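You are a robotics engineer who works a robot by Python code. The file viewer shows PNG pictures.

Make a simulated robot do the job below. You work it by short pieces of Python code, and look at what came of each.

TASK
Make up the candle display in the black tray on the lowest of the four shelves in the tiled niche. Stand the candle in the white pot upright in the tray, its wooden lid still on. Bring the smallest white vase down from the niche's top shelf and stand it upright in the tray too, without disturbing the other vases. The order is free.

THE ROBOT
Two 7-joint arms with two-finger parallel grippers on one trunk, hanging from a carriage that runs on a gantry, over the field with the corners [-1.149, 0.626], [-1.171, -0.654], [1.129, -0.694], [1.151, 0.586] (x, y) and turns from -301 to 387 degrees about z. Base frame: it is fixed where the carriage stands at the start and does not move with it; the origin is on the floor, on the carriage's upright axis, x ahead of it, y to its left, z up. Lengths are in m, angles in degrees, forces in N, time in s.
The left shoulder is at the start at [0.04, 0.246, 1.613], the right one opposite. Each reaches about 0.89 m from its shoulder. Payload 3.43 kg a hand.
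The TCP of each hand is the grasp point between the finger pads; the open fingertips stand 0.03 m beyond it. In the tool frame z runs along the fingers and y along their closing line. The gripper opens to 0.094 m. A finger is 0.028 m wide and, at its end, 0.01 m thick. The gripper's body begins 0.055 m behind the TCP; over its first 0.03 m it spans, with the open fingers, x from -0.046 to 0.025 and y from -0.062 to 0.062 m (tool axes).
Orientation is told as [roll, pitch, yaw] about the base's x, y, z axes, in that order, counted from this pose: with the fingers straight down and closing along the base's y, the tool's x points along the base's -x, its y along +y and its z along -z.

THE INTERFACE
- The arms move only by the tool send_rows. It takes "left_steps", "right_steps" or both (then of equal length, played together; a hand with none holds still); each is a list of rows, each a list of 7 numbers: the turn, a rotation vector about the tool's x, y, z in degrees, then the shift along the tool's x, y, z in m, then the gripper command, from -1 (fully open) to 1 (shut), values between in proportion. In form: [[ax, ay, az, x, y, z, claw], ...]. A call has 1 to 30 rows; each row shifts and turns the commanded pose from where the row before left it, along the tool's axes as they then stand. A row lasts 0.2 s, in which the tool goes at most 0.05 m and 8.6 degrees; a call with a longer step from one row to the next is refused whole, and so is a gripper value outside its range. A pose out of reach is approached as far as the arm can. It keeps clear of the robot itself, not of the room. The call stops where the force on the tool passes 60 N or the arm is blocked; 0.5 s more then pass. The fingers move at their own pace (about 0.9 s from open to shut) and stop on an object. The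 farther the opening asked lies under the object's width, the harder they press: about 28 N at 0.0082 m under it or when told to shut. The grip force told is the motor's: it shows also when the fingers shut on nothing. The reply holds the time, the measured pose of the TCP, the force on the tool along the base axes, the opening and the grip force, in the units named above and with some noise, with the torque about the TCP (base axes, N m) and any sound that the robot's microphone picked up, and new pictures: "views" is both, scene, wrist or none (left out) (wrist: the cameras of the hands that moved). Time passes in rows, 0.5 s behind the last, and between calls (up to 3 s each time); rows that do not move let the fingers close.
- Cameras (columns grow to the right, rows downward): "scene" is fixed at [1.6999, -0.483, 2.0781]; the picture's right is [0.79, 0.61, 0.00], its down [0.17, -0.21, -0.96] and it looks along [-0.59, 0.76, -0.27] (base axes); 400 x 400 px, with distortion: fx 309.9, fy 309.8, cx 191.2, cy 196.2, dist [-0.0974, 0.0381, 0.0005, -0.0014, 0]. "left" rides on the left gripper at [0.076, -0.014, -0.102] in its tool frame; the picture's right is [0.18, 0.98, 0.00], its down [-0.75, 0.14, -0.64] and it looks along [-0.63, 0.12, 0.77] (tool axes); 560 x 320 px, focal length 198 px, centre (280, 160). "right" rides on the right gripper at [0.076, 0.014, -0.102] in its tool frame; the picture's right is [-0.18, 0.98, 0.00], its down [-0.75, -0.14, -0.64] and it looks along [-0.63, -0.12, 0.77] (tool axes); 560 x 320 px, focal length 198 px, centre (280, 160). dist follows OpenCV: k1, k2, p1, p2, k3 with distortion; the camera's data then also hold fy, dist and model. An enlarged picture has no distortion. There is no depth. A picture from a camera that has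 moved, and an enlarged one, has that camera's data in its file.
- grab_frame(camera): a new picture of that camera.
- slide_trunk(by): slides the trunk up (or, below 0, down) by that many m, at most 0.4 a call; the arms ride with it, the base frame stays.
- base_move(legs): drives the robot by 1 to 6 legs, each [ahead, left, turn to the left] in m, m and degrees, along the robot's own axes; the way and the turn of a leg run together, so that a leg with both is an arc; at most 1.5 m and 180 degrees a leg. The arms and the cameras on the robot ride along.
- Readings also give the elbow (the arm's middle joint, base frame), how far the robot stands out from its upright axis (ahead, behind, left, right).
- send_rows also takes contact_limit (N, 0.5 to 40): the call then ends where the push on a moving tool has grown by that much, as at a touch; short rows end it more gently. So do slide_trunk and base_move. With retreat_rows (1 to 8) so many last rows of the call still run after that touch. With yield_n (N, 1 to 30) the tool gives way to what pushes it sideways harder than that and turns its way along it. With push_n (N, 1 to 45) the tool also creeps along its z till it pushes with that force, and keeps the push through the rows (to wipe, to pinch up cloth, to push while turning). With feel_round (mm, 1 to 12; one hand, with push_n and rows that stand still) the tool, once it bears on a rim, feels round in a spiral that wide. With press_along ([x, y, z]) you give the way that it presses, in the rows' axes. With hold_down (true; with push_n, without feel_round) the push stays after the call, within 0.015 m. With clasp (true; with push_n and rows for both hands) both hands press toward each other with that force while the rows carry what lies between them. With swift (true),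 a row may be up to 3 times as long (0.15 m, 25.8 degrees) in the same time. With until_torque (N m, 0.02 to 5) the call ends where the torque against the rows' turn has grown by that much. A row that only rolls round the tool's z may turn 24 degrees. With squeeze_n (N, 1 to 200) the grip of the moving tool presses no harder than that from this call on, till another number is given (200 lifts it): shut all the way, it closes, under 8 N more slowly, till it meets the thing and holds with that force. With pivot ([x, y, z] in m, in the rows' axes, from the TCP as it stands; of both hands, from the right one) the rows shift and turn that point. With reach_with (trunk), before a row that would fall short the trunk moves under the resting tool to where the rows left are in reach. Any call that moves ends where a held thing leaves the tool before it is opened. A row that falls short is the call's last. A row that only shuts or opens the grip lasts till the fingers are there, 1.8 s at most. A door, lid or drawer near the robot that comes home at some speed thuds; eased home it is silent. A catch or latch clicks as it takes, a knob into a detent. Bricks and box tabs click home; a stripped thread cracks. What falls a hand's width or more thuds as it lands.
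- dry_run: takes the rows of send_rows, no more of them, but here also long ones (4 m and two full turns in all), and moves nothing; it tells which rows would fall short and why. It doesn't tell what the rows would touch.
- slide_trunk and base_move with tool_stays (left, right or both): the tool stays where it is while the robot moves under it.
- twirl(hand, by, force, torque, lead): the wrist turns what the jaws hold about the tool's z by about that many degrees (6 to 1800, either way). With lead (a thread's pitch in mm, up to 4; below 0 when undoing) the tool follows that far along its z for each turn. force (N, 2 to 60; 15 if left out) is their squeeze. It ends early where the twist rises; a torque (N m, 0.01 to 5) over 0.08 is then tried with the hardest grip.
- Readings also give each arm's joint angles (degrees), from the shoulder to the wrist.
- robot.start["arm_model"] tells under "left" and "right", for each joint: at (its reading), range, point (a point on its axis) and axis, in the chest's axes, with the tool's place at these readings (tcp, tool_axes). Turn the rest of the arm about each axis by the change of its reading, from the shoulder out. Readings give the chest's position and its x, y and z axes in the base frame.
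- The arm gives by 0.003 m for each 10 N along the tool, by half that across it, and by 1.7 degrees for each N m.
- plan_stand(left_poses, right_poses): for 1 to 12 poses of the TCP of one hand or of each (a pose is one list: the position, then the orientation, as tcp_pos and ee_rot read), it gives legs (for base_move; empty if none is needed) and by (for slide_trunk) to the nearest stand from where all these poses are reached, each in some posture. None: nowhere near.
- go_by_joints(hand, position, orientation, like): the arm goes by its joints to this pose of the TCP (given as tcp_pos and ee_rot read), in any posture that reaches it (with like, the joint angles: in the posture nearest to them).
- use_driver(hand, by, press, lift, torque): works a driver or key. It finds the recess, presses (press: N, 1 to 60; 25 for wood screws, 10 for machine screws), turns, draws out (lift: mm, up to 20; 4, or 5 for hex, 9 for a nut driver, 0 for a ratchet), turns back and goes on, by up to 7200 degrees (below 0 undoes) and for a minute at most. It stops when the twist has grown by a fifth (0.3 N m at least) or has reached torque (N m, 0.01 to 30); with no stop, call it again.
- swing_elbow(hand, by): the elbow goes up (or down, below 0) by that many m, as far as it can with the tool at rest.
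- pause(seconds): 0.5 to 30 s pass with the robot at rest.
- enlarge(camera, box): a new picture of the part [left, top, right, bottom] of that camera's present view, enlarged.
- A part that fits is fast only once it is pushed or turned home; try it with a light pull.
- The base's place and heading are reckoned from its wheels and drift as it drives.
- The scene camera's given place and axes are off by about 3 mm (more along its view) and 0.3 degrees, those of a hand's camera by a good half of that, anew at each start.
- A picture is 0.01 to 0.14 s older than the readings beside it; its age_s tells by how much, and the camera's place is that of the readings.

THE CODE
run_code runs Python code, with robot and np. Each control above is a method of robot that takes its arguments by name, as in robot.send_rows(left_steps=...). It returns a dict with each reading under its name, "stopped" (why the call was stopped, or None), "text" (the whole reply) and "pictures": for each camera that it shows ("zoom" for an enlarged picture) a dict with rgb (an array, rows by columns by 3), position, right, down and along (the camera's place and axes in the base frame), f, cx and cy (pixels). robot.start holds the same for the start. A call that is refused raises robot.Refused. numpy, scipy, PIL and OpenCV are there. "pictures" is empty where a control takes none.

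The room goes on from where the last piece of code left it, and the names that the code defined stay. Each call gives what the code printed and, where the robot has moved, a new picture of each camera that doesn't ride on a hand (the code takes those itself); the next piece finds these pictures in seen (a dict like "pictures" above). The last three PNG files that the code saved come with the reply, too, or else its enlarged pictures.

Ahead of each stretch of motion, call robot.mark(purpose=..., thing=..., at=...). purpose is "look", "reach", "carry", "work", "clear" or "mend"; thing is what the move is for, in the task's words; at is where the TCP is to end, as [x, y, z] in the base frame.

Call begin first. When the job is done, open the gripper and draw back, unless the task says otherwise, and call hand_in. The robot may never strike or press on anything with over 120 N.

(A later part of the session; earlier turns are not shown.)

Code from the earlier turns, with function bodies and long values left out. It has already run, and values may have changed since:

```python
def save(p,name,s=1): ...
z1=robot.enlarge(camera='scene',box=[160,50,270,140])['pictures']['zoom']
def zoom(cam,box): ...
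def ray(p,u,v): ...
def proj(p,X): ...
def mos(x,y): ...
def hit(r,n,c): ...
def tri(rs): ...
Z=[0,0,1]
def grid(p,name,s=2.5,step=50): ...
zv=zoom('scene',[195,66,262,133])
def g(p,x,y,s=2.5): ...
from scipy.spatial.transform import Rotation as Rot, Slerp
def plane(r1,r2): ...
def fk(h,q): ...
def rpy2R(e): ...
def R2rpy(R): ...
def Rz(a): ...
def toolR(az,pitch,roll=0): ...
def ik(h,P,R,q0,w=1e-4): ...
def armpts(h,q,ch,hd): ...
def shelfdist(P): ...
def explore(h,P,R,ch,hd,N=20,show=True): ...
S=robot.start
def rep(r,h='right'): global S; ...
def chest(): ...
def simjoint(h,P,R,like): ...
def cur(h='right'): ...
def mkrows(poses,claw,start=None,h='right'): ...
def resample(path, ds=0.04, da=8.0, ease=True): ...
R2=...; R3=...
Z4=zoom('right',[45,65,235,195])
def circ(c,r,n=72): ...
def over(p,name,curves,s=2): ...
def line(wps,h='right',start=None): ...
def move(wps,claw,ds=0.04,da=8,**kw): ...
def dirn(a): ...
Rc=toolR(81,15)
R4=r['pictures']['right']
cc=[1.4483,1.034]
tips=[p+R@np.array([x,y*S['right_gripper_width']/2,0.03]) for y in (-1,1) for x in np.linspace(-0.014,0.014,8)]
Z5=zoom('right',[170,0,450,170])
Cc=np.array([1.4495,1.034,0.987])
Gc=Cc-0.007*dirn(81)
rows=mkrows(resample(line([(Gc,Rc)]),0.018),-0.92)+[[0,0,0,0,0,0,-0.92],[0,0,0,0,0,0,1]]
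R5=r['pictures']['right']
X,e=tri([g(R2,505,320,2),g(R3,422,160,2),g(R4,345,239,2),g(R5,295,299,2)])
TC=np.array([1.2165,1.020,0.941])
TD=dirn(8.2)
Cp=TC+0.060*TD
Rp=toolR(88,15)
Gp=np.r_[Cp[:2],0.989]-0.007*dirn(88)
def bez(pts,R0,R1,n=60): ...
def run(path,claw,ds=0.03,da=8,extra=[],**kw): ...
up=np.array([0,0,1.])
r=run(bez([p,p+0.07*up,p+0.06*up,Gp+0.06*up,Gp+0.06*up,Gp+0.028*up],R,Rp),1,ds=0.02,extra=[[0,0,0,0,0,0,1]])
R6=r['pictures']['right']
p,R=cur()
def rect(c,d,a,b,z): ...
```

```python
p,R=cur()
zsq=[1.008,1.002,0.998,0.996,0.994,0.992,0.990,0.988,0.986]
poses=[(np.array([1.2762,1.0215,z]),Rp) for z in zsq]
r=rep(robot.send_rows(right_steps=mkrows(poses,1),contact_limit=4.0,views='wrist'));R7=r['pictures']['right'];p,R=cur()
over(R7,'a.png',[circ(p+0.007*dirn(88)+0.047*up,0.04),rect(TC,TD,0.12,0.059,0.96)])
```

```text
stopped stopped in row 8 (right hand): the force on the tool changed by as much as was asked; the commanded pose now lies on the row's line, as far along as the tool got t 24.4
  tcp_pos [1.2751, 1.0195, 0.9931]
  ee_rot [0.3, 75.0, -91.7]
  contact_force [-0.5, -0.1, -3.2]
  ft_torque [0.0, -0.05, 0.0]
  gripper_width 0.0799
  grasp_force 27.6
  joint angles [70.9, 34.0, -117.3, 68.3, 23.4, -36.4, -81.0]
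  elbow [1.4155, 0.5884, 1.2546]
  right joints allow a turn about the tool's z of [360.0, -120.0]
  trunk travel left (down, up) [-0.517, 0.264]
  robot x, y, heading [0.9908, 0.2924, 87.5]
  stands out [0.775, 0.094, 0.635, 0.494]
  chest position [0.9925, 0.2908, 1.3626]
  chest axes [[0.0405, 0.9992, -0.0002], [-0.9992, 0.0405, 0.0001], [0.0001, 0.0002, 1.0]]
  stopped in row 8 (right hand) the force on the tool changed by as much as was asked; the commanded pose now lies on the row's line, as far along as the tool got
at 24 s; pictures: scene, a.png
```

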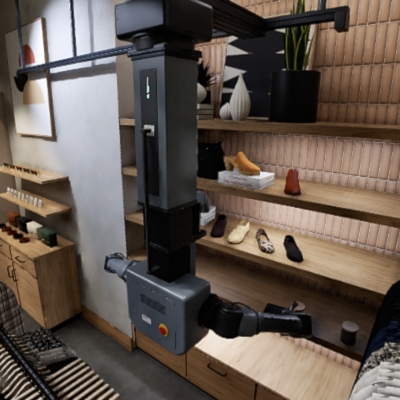

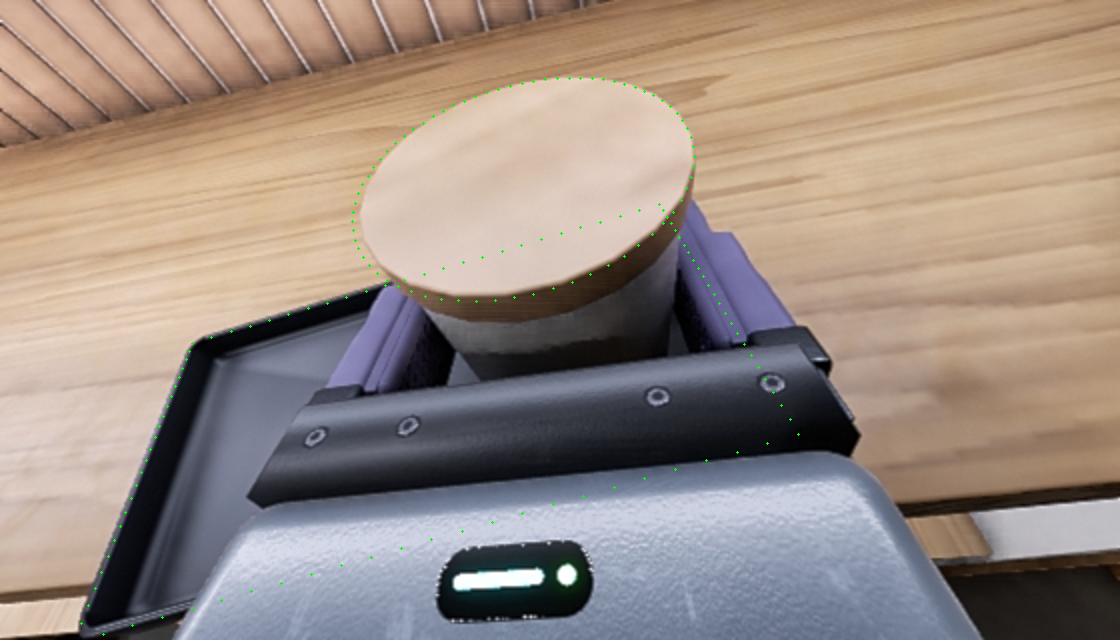

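```python
for ch in ([0.43,0.56,1.625],):
    for P,pit in (([0.69,0.98,2.12],5),([0.70,1.16,2.07],10),([0.70,1.15,2.135],5)):
        print(ch,P,pit);explore('right',P,toolR(87,pit),ch,87.5,16)
```

```text
[0.43, 0.56, 1.625] [0.69, 0.98, 2.12] 5
[166.  33. -90.  73. -84.  -6. -50.] [0.838 0.653 1.918] 0 0.173
[166.  33. -90.  73. -84.  -6. -50.] [0.838 0.653 1.918] 0 0.173
[166.  33. -90.  73. -84.  -6. -50.] [0.838 0.653 1.918] 0 0.173
[-13. 147.  88.  74. -83.  -5. -50.] [0.839 0.649 1.919] 0 0.173
[-13. 147.  88.  74. -83.  -5. -50.] [0.839 0.649 1.919] 0 0.173
[0.43, 0.56, 1.625] [0.7, 1.16, 2.07] 10
[106.  -0.  -5.  68.  21. -94. 164.] [0.688 0.905 1.751] 8 0.014
[ 109.    1.    6.   63.  -43.  -93. -143.] [0.703 0.898 1.766] 22 0.016
[ 110.    2.    7.   62.  -46.  -93. -140.] [0.705 0.896 1.769] 22 0.016
[ 115.    5.    4.   55.  -67.  -89. -120.] [0.722 0.881 1.794] 17 0.027
[119. -10.   4.  48.  78. -79. 106.] [0.634 0.867 1.816] 6 0.04
[128. -18.  33.  46.  82. -53.  88.] [0.597 0.835 1.846] 2 0.075
[131.  20. -43.  46. -81. -46. -83.] [0.782 0.816 1.856] 3 0.076
[138.  23. -64.  48. -78. -29. -75.] [0.793 0.79  1.874] 6 0.076
[138.  23. -64.  48. -78. -29. -74.] [0.794 0.789 1.875] 6 0.076
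[143.  24. -78.  50. -74. -19. -69.] [0.797 0.77  1.887] 10 0.076
[170. -17. 144.  64.  38.  21.  32.] [0.6   0.675 1.945] 0 0.076
[0.43, 0.56, 1.625] [0.7, 1.15, 2.135] 5
[116.  -1.  -2.  57.  13. -87. 169.] [0.682 0.881 1.8  ] 3 0.038
[ 119.    5.   -0.   52.  -38.  -84. -145.] [0.716 0.869 1.815] 27 0.048
[ 120.    5.   -1.   50.  -42.  -83. -140.] [0.721 0.864 1.821] 28 0.052
[ 124.    8.   -6.   44.  -54.  -78. -126.] [0.734 0.849 1.838] 30 0.063
[127. -11.  11.  40.  61. -72. 119.] [0.632 0.84  1.85 ] 12 0.071
[137.  15. -40.  32. -70. -49. -98.] [0.753 0.795 1.885] 14 0.114
[140.  15. -48.  32. -71. -42. -94.] [0.753 0.785 1.893] 13 0.123
[140.  15. -49.  31. -71. -41. -94.] [0.753 0.785 1.893] 13 0.123
[142. -16.  56.  31.  71. -34.  91.] [0.616 0.783 1.898] 7 0.128
[149.  16. -81.  33. -69. -15. -78.] [0.751 0.755 1.913] 15 0.13
[169. -12. 147.  52.  35.  26.  33.] [0.628 0.681 1.949] 0 0.13
at 24 s; pictures: none, as the robot has not moved
```

```python
p,R=cur();Pb=np.array([1.268,0.85,1.07])
robot.mark(purpose='clear',thing='candle in the white pot',at=[float(x) for x in Pb])
rows=[[0,0,0,0,0,0,-1]]+mkrows(resample(bez([p,p-0.12*R[:,2],Pb],R,toolR(88,15)),0.028),-1)
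print(robot.dry_run(right_steps=rows)['text'])
r=rep(robot.send_rows(right_steps=rows,views='wrist'));R8=r['pictures']['right']
over(R8,'a.png',[circ([1.276,1.027,1.04],0.04),rect(TC,TD,0.12,0.059,0.96)])
```

```text
every row is in reach
stopped None t 27.1
  tcp_pos [1.2699, 0.8508, 1.0725]
  ee_rot [0.4, 74.8, -91.7]
  contact_force [-0.6, -0.4, 0.7]
  ft_torque [-0.01, 0.02, 0.02]
  gripper_width 0.0941
  grasp_force 0.0
  joint angles [74.6, 56.2, -122.4, 114.1, 47.3, -52.2, -111.4]
  elbow [1.515, 0.5077, 1.2914]
  right joints allow a turn about the tool's z of [360.0, -70.0]
  trunk travel left (down, up) [-0.517, 0.264]
  robot x, y, heading [0.9908, 0.2924, 87.5]
  stands out [0.604, 0.094, 0.635, 0.594]
  chest position [0.9925, 0.2908, 1.362]
  chest axes [[0.0405, 0.9992, -0.0002], [-0.9992, 0.0405, 0.0], [0.0, 0.0002, 1.0]]
at 27 s; pictures: scene, a.png
```

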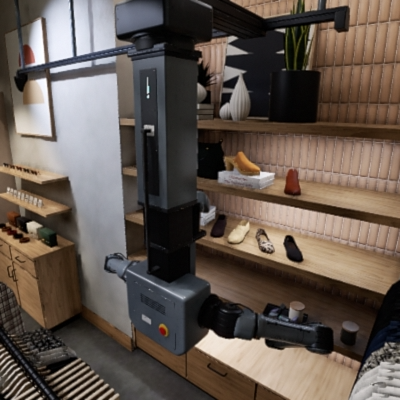

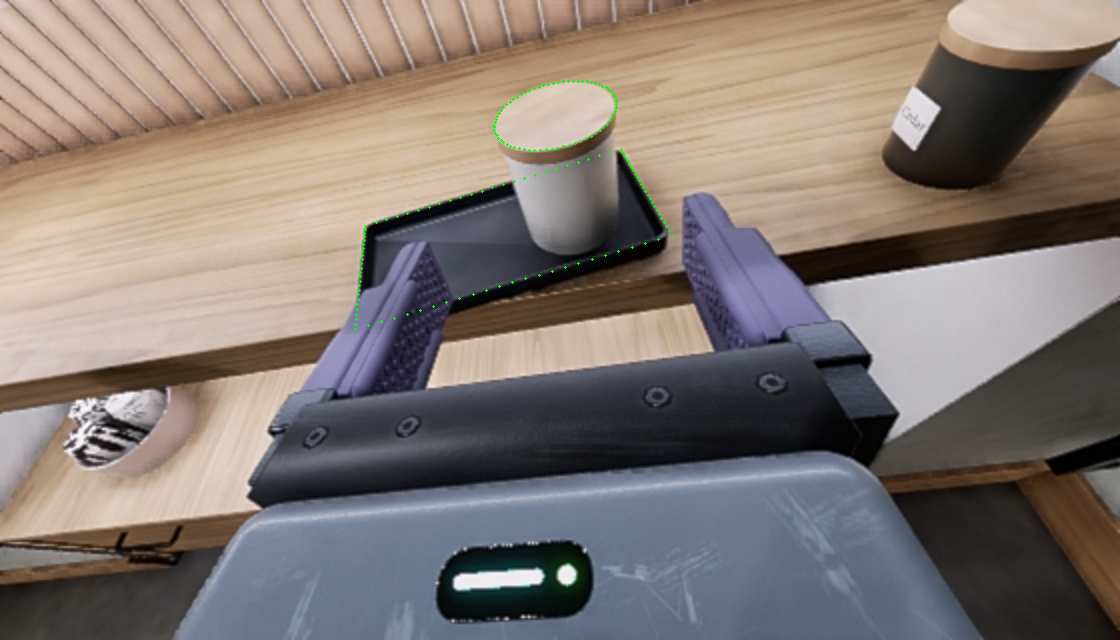

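```python
ch,hd=chest();p,R=cur()
Pu=ch+Rz(hd)@np.array([0.55,-0.25,0.505])
rows=mkrows(resample(line([(Pu,toolR(hd,5))]),0.048),-1);d=robot.dry_run(right_steps=rows)['text'];print(len(rows),d)
robot.mark(purpose='reach',thing='smallest white vase',at=[0.70,1.16,2.08])
r=rep(robot.slide_trunk(by=0.26))
if r['stopped'] is None: r=rep(robot.base_move(legs=[[0,0.56,0]]))
```

```text
18 every row is in reach
stopped None t 30.6
  tcp_pos [1.2702, 0.851, 1.3311]
  ee_rot [0.3, 75.0, -91.8]
  contact_force [0.1, 0.2, 0.5]
  ft_torque [0.01, -0.01, 0.0]
  gripper_width 0.0941
  grasp_force 0.0
  joint angles [74.6, 56.0, -122.6, 113.8, 47.8, -52.2, -111.5]
  elbow [1.5143, 0.5065, 1.5494]
  trunk travel left (down, up) [-0.777, 0.004]
  robot x, y, heading [0.9908, 0.2924, 87.5]
  stands out [0.605, 0.094, 0.635, 0.593]
  chest position [0.9921, 0.2905, 1.6221]
  chest axes [[0.0405, 0.9992, 0.0], [-0.9992, 0.0405, 0.0], [0.0, 0.0, 1.0]]
stopped None t 33.9
  tcp_pos [0.7121, 0.8741, 1.3306]
  ee_rot [0.4, 75.0, -91.1]
  contact_force [0.2, 1.0, -0.4]
  ft_torque [0.02, 0.0, 0.03]
  gripper_width 0.0941
  grasp_force 0.0
  joint angles [74.6, 56.0, -122.6, 114.0, 47.9, -52.3, -111.7]
  elbow [0.9612, 0.5312, 1.5471]
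  trunk travel left (down, up) [-0.775, 0.006]
  robot x, y, heading [0.4437, 0.308, 88.3]
  stands out [0.605, 0.094, 0.635, 0.593]
  chest position [0.4408, 0.31, 1.6226]
  chest axes [[0.0319, 0.9995, 0.0], [-0.9995, 0.0319, -0.0002], [-0.0002, 0.0, 1.0]]
at 34 s; pictures: scene
```

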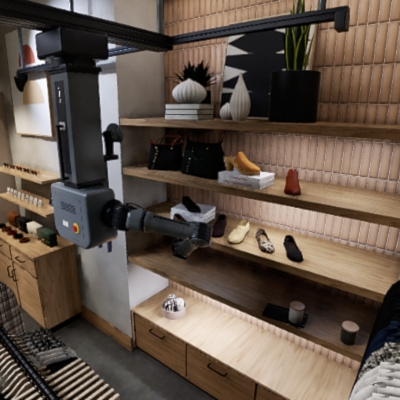

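```python
r=move([([0.695,0.86,2.125],toolR(88,5))],-1,ds=0.048);V1=r['pictures']['right'];grid(V1,'a.png',2)
ZV1=zoom('right',[200,20,360,130]);grid(ZV1,'b.png',2)
```

```text
stopped None t 37.9
  tcp_pos [0.6944, 0.8587, 2.126]
  ee_rot [-0.6, 85.0, -93.0]
  contact_force [-0.6, -0.6, 0.1]
  ft_torque [0.0, 0.01, 0.01]
  gripper_width 0.0941
  grasp_force 0.0
  joint angles [153.7, 23.4, -87.4, 50.8, -73.0, -11.5, -64.6]
  elbow [0.7972, 0.4799, 1.9135]
  right joints allow a turn about the tool's z of [360.0, -120.0]
  trunk travel left (down, up) [-0.775, 0.006]
  robot x, y, heading [0.4432, 0.308, 88.3]
  stands out [0.588, 0.094, 0.635, 0.422]
  chest position [0.44, 0.3102, 1.6224]
  chest axes [[0.0319, 0.9995, 0.0], [-0.9995, 0.0319, 0.0], [0.0, 0.0, 1.0]]
at 38 s; pictures: scene, a.png, b.png
```

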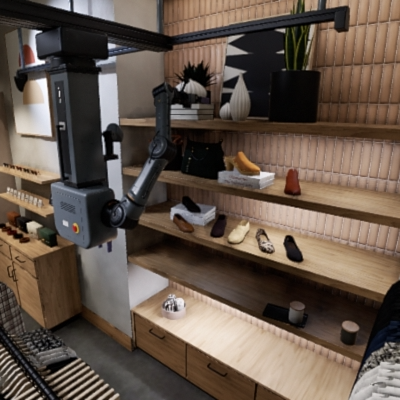

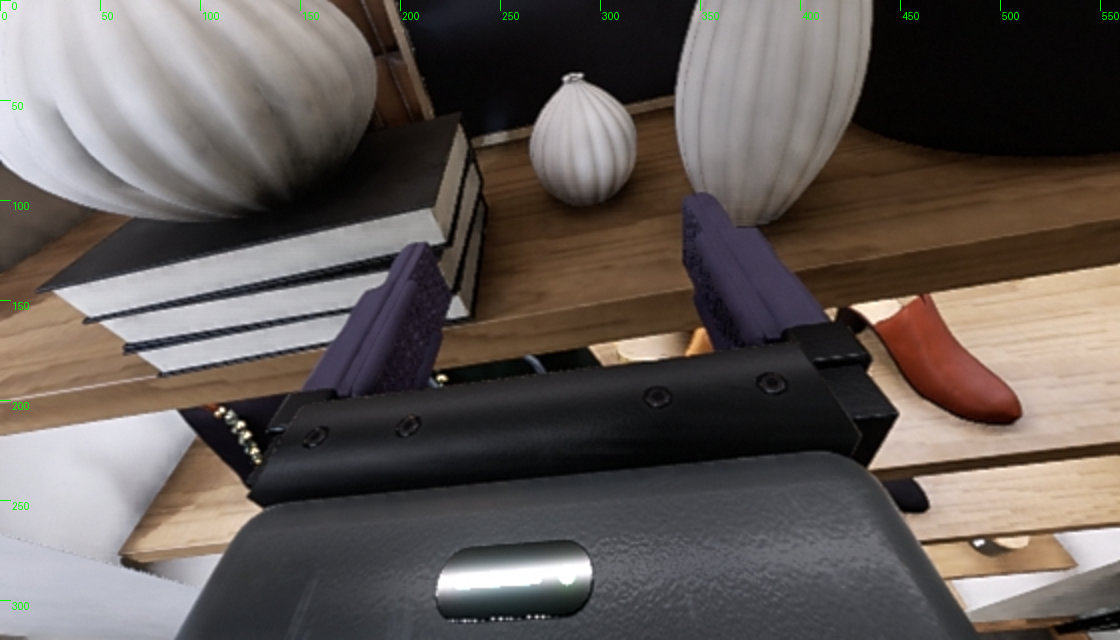

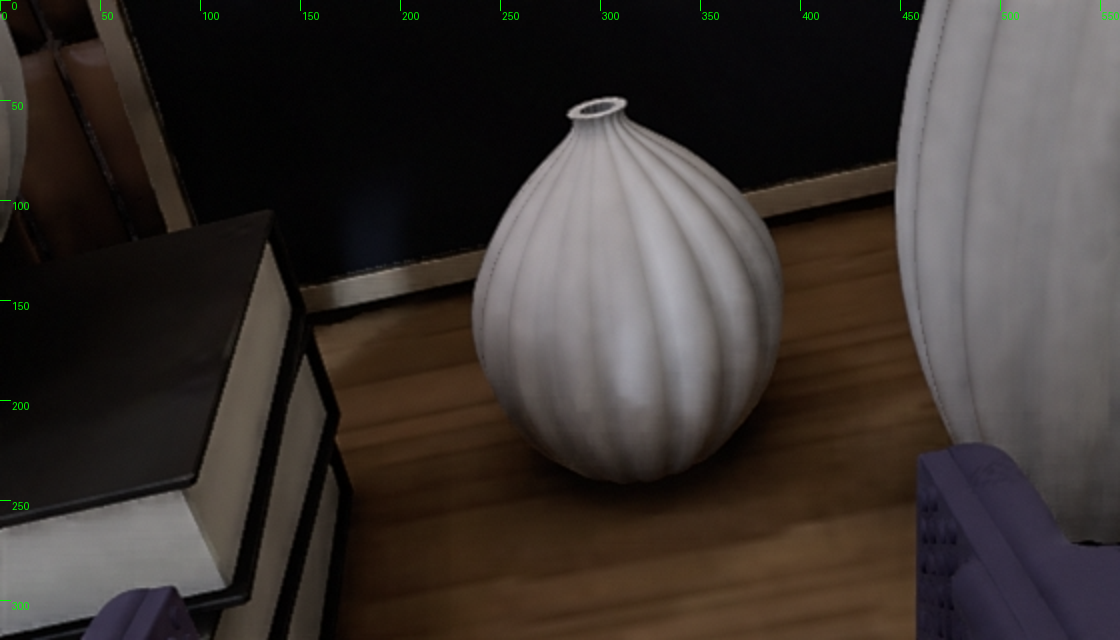

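```python
X,e=tri([g(zv,487.5,550),g(ZV1,597,108,2)]);print(X,e)
print('shelf edge',hit(g(V1,500,318,2),Z,2.017),hit(g(V1,1100,222,2),Z,2.017),hit(g(V1,20,392,2),Z,2.017))
def axdist(r,c):
    o,d=r;n=np.cross(d,up);n/=np.linalg.norm(n);s=(np.array(c)-o)[:2]@d[:2]/(d[:2]@d[:2]);return (np.array(c)-o)@n,(o+s*d)[2]
for q in ((473,320),(478,360),(490,395),(783,290),(779,255),(770,228)): print(q,axdist(g(ZV1,*q,2),X))
for q in ((467,550),(469,558),(450,578),(420,605),(385,640),(368,680),(364,705),(370,750),(395,790),(415,810),(508,550)): print(q,np.round(axdist(g(zv,*q),X),4))
print('book',hit(g(V1,473,320,2),Z,2.017),hit(g(V1,488,207,2),Z,2.017))
ZV2=zoom('right',[245,30,339,110]);grid(ZV2,'a.png',2)
zv2=zoom('scene',[212,98,242,128]);grid(zv2,'b.png')
zh=zoom('scene',[145,65,215,135]);p,R=cur()
tips=[p+R@np.array([x,y*S['right_gripper_width']/2,0.03]) for y in (-1,1) for x in np.linspace(-0.014,0.014,8)]
over(zh,'c.png',[tips],2.5)
```

```text
[0.7209 1.1314 2.1204] [7.792829672435458e-05, 7.792829672491487e-05]
shelf edge [0.637  0.9739 2.017 ] [1.0252 0.9641 2.017 ] [0.2109 0.9881 2.017 ]
(473, 320) (np.float64(0.04760225327514314), np.float64(2.072412669704294))
(478, 360) (np.float64(0.049032564985964484), np.float64(2.060039455066909))
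(490, 395) (np.float64(0.04793880272368607), np.float64(2.0479566053239453))
(783, 290) (np.float64(-0.048297650417693634), np.float64(2.0629925740272155))
(779, 255) (np.float64(-0.04765434593344984), np.float64(2.073434496103626))
(770, 228) (np.float64(-0.04547022660032089), np.float64(2.081392673873578))
(467, 550) [0.0083 2.1203]
(469, 558) [0.0074 2.1172]
(450, 578) [0.0148 2.1095]
(420, 605) [0.0265 2.099 ]
(385, 640) [0.0403 2.0854]
(368, 680) [0.0468 2.0697]
(364, 705) [0.0482 2.0599]
(370, 750) [0.0453 2.0421]
(395, 790) [0.0347 2.0262]
(415, 810) [0.0263 2.0183]
(508, 550) [-0.0082  2.1203]
book [0.6161 0.9769 2.017 ] [0.6147 1.1464 2.017 ]
at 38 s; pictures: a.png, b.png, c.png
```

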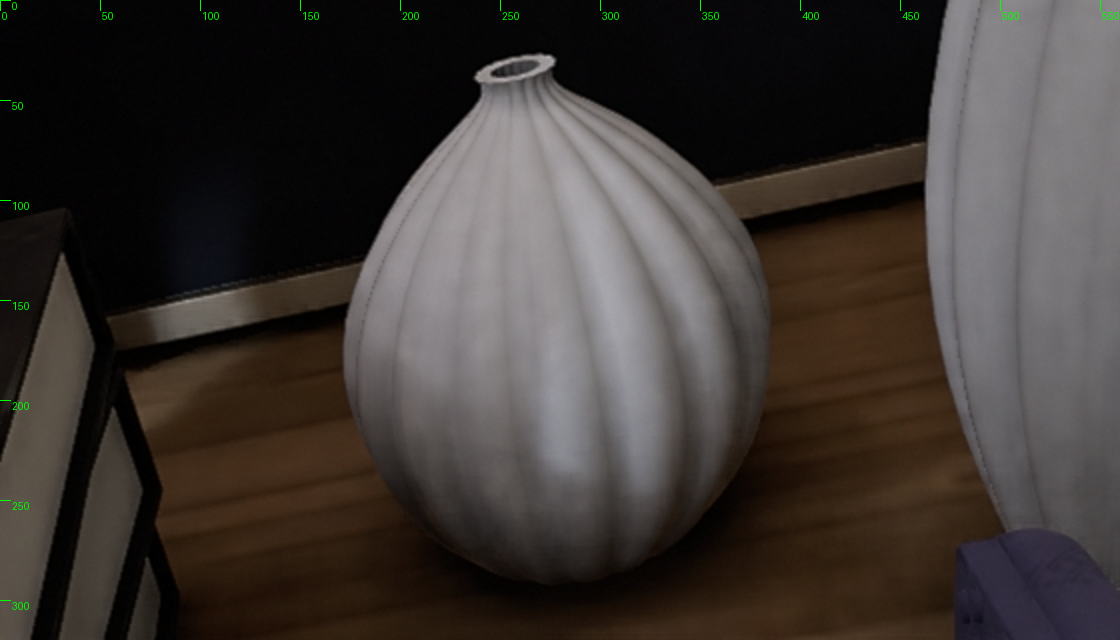

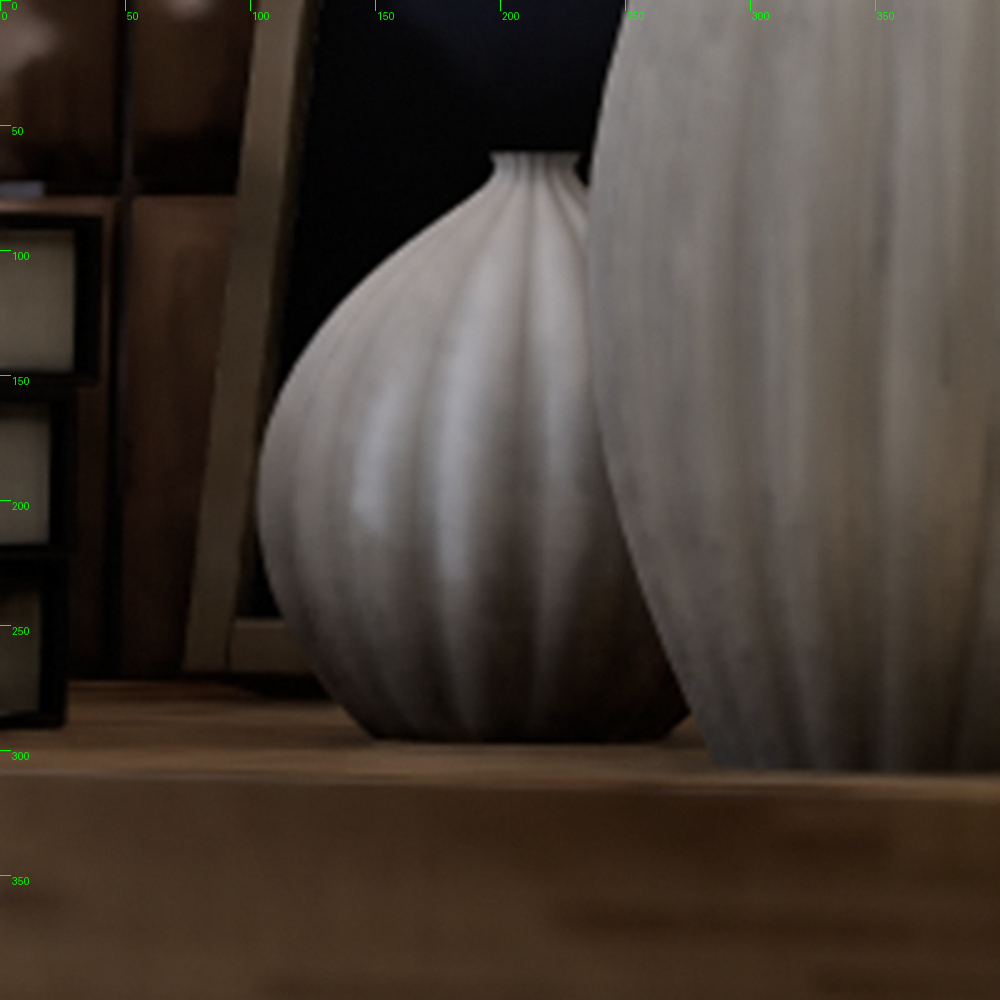

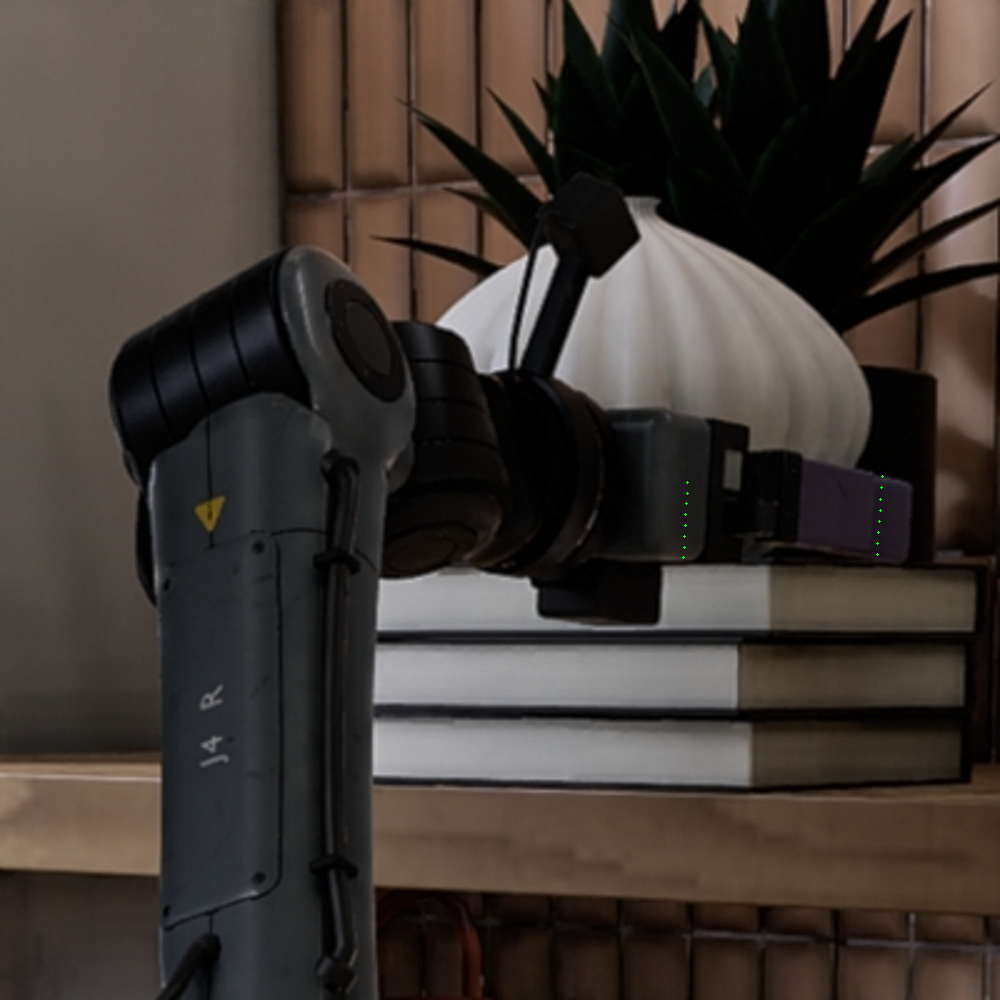

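```python
def az(r): return np.degrees(np.arctan2(r[1][1],r[1][0]))
al=[az(g(V1,*q,2)) for q in ((680,60),(676,100),(679,140),(688,175))];ar=[az(g(V1,*q,2)) for q in ((872,20),(868,65),(853,112),(830,153))]
print(al,ar);a=(max(al)+min(ar))/2
o1=V1['position'].copy();o1[2]=0;o2,d2=g(zv,661,590);o2=o2.copy();o2[2]=0
T,_=tri([(o1,dirn(a)),(o2,dirn(az((o2,d2))))]);print('tall',T,np.linalg.norm(T-o1)*np.sin(np.radians((max(al)-min(ar))/2)))
print('round right az',[az(g(V1,*q,2)) for q in ((360,25),(374,60),(376,95))],V1['position'])
for q in ((360,25),(374,60)): print(hit(g(V1,*q,2),[0,1,0],1.08))
```

```text
[np.float64(74.63529859547545), np.float64(75.02628404127144), np.float64(74.54609981762144), np.float64(73.18006689212424)] [np.float64(55.95693003382852), np.float64(55.12444953979438), np.float64(55.164632795232144), np.float64(56.23388497828181)]
tall [0.8427 1.0563 0.    ] 0.05579654344476826
round right az [np.float64(110.01169202542061), np.float64(110.16801044896492), np.float64(111.62021109922905)] [0.7066 0.7635 2.2099]
[0.5913 1.08   2.1883]
[0.5904 1.08   2.1693]
at 38 s; pictures: none, as the robot has not moved
```

```python
robot.mark(purpose='reach',thing='smallest white vase',at=[0.719,1.121,2.075])
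r=rep(robot.base_move(legs=[[0.175,0.003,0]]))
V2=robot.grab_frame(camera='right')['pictures']['right'];grid(V2,'a.png',2)
ZV3=zoom('right',[210,45,400,185]);grid(ZV3,'b.png',2)
zh=zoom('scene',[185,70,255,140]);p,R=cur()
tips=[p+R@np.array([x,y*S['right_gripper_width']/2,0.03]) for y in (-1,1) for x in np.linspace(-0.014,0.014,8)]
over(zh,'c.png',[tips],2.5)
```

```text
stopped None t 39.5
  tcp_pos [0.699, 1.0339, 2.1254]
  ee_rot [-1.0, 85.1, -93.5]
  contact_force [0.2, -0.5, 0.3]
  ft_torque [-0.01, -0.01, 0.0]
  gripper_width 0.0941
  grasp_force 0.1
  joint angles [153.6, 23.6, -87.4, 51.3, -73.0, -11.8, -64.4]
  elbow [0.8002, 0.655, 1.9111]
  trunk travel left (down, up) [-0.776, 0.005]
  robot x, y, heading [0.4398, 0.4848, 88.1]
  stands out [0.588, 0.094, 0.635, 0.423]
  chest position [0.4435, 0.4852, 1.6227]
  chest axes [[0.0352, 0.9994, 0.0], [-0.9994, 0.0352, 0.0], [0.0, 0.0, 1.0]]
at 40 s; pictures: scene, a.png, b.png, c.png
```

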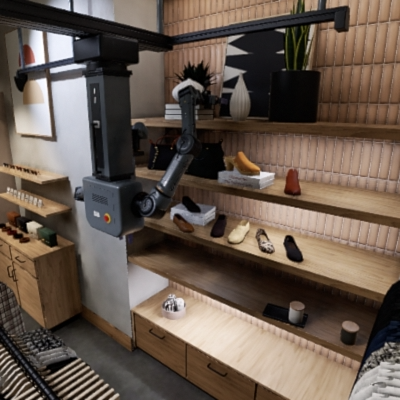

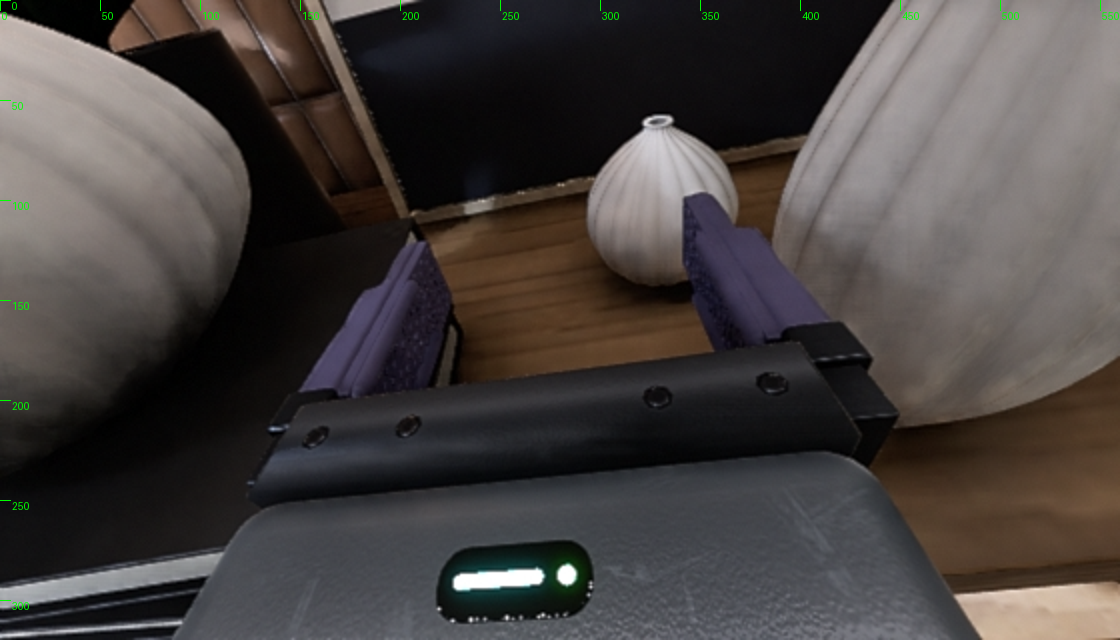

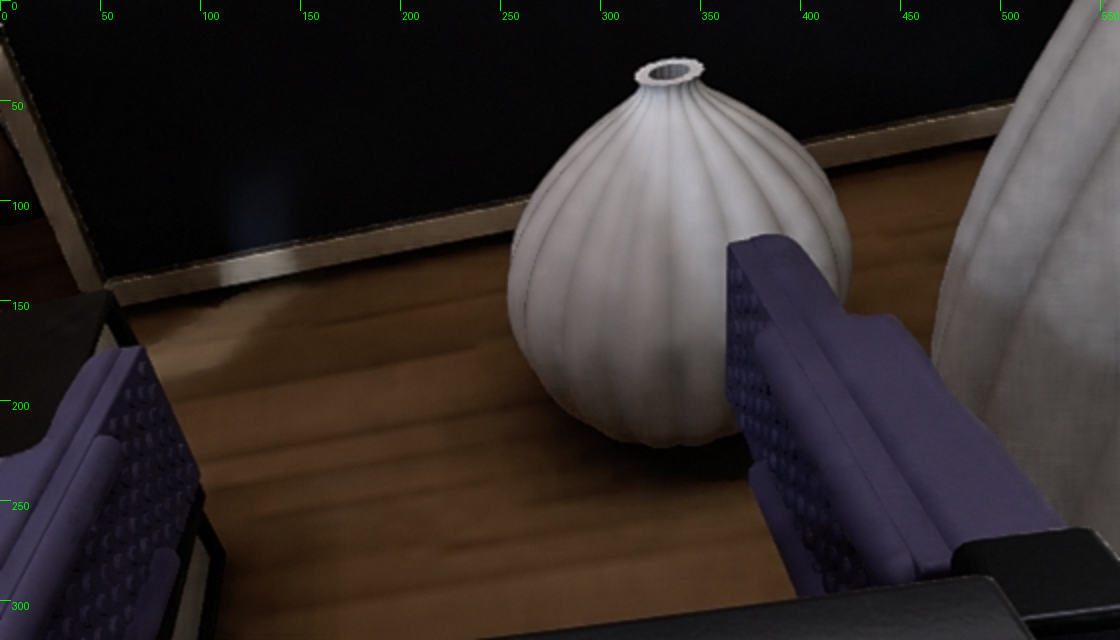

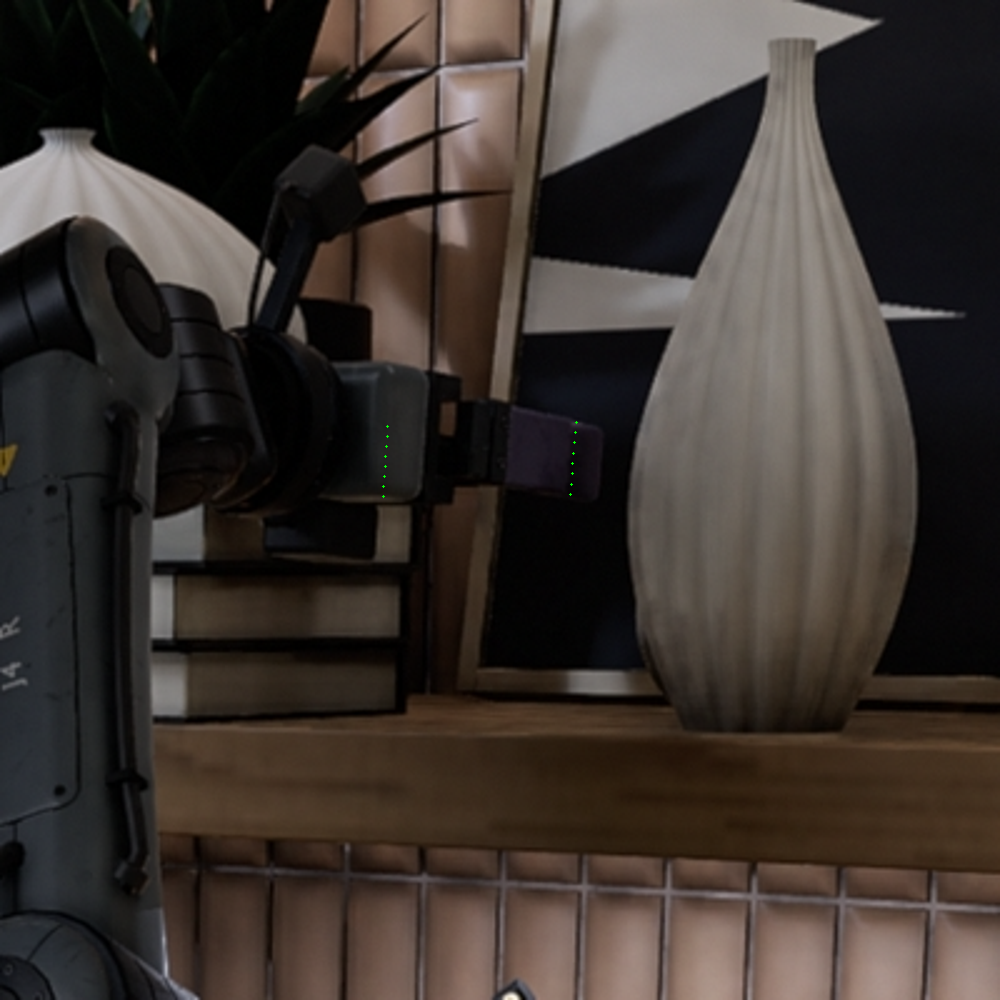

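```python
print(S['text'])
X2=hit(g(ZV3,669.5,71,2),Z,2.1204);print('top',X2)
for q in ((508,300),(513,335),(851,260),(848,230)): print(q,axdist(g(ZV3,*q,2),X2))
print('tall left',[axdist(g(V2,*q,2),T) for q in ((774,240),(780,200),(800,155),(830,100))])
V2b=robot.grab_frame(camera='right')['pictures']['right']
prof=[(0.0083,0.102),(0.0265,0.0807),(0.0403,0.067),(0.0468,0.0514),(0.0482,0.0416),(0.0453,0.024),(0.0263,0)]
def vase(c,zb=2.0184): return [circ([c[0],c[1],zb+h],r_,48) for r_,h in prof]
over(V2b,'a.png',vase(X2)+[circ([X[0],X[1],2.018],0.026)]+[circ([T[0],T[1],2.105],0.056)])
over(zoom('scene',[185,70,255,140]),'b.png',vase(X2),2.5)
```

```text
clock: 39.5
left_tcp_pos: [0.1139, 0.8114, 1.2169]
left_ee_rot: [0.0, -0.1, 88.0]
left_contact_force: [0.6, 0.3, 0.2]
left_ft_torque: [0.01, -0.01, -0.04]
left_gripper_width: 0.0943
left_grasp_force: 0.0
left_joint angles: [40.4, 71.5, -62.2, 124.3, -81.2, -22.9, 137.3]
left_elbow: [-0.1089, 0.6406, 1.5296]
right_tcp_pos: [0.699, 1.0339, 2.1254]
right_ee_rot: [-1.0, 85.1, -93.5]
right_contact_force: [0.2, -0.5, 0.3]
right_ft_torque: [-0.01, -0.01, 0.0]
right_gripper_width: 0.0941
right_grasp_force: 0.1
right_joint angles: [153.6, 23.6, -87.4, 51.3, -73.0, -11.8, -64.4]
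right_elbow: [0.8002, 0.655, 1.9111]
trunk travel left (down, up): [-0.776, 0.005]
robot x, y, heading: [0.4398, 0.4848, 88.1]
stands out: [0.588, 0.094, 0.635, 0.423]
chest position: [0.4435, 0.4852, 1.6227]
chest axes: [[0.0352, 0.9994, 0.0], [-0.9994, 0.0352, 0.0], [0.0, 0.0, 1.0]]
top [0.7648 1.1748 2.1204]
(508, 300) (np.float64(0.04868007820953438), np.float64(2.0643650004288636))
(513, 335) (np.float64(0.04883123719385216), np.float64(2.0519613212175107))
(851, 260) (np.float64(-0.047974607951027516), np.float64(2.068705332713936))
(848, 230) (np.float64(-0.04621792336851443), np.float64(2.0773159858019707))
tall left [(np.float64(0.054514202106146215), np.float64(2.0921578914493737)), (np.float64(0.05566102180561081), np.float64(2.1122462915388835)), (np.float64(0.05229494607445244), np.float64(2.1309167671783107)), (np.float64(0.04723851058790153), np.float64(2.149747323753874))]
at 40 s; pictures: a.png, b.png
```

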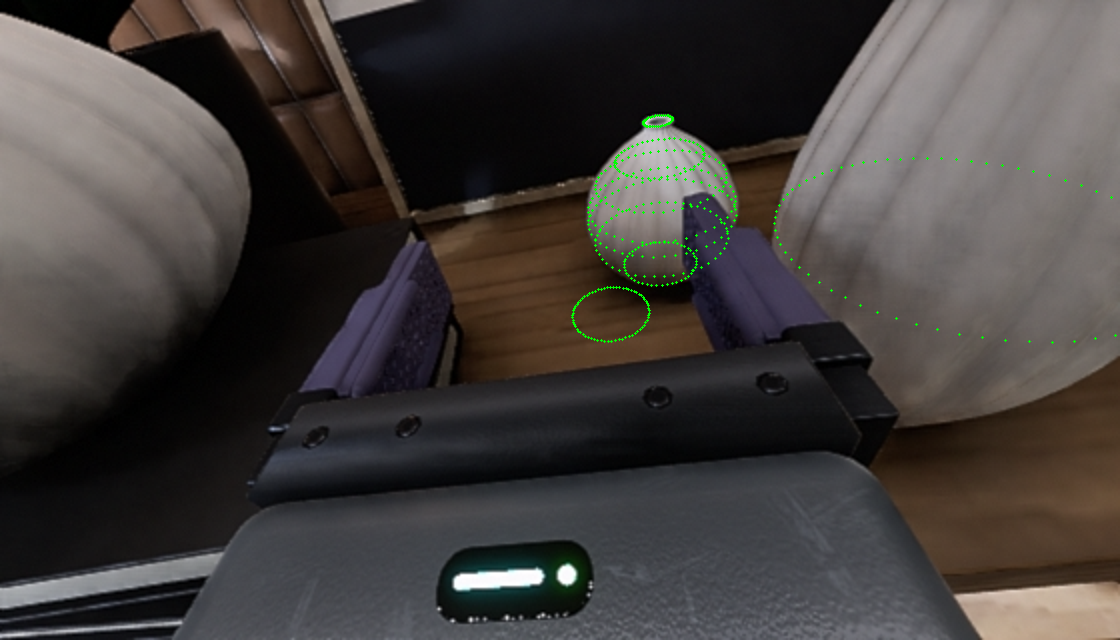

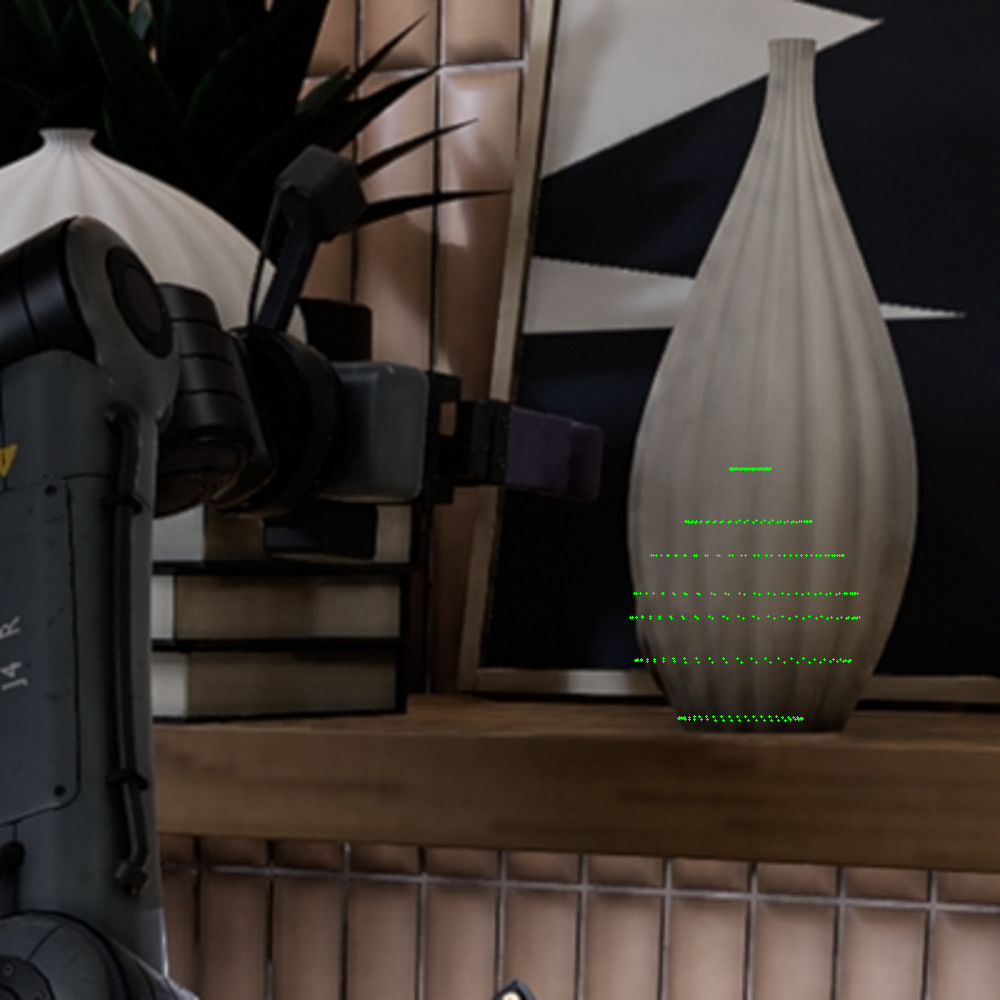

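```python
print('book top FR',tri([g(ZV1,195,480,2),g(zv,72,576)]), 'BR',tri([g(ZV1,272,210,2),g(ZV3,110,290,2),g(zv,293,578)]))
print('book2 BR',tri([g(ZV1,305,300,2),g(zv,284,655)]))
print('bottom FR',tri([g(V1,473,320,2),g(zv,50,811)]),'bottom BR',tri([g(ZV1,352,490,2),g(zv,278,804)]))
print('top FL',hit(g(V1,38,291,2),Z,2.108))
zr=zoom('scene',[150,62,220,132]);grid(zr,'a.png')
ZB=zoom('right',[0,0,280,320]);grid(ZB,'b.png',2)
grid(z1,'c.png')
print([ (q,round(az(g(V2,*q,2)),1)) for q in ((235,150),(250,190),(243,245),(215,310))],V2['position'])
print([ (q,round(az(g(V1,*q,2)),1)) for q in ((360,25),(370,45),(376,70),(372,110))],V1['position'])
```

```text
book top FR (array([0.6251, 0.9789, 2.1092]), [8.269302675209147e-05, 8.269302675255803e-05]) BR (array([0.6209, 1.1398, 2.1109]), [0.0007984201346974609, 0.001114989860218999, 0.0005768959393085087])
book2 BR (array([0.6202, 1.1399, 2.0819]), [0.003109830114412804, 0.003109830114413582])
bottom FR (array([0.6178, 0.9743, 2.0198]), [0.0005308825274004343, 0.0005308825273996858]) bottom BR (array([0.6162, 1.1399, 2.0186]), [4.8757144379172315e-05, 4.875714437877971e-05])
top FL [0.357  0.9769 2.108 ]
[((235, 150), np.float64(127.6)), ((250, 190), np.float64(128.9)), ((243, 245), np.float64(133.2)), ((215, 310), np.float64(140.1))] [0.7101 0.936  2.2093]
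[((360, 25), np.float64(110.0)), ((370, 45), np.float64(109.9)), ((376, 70), np.float64(110.4)), ((372, 110), np.float64(112.8))] [0.7066 0.7635 2.2099]
at 40 s; pictures: a.png, b.png, c.png
```

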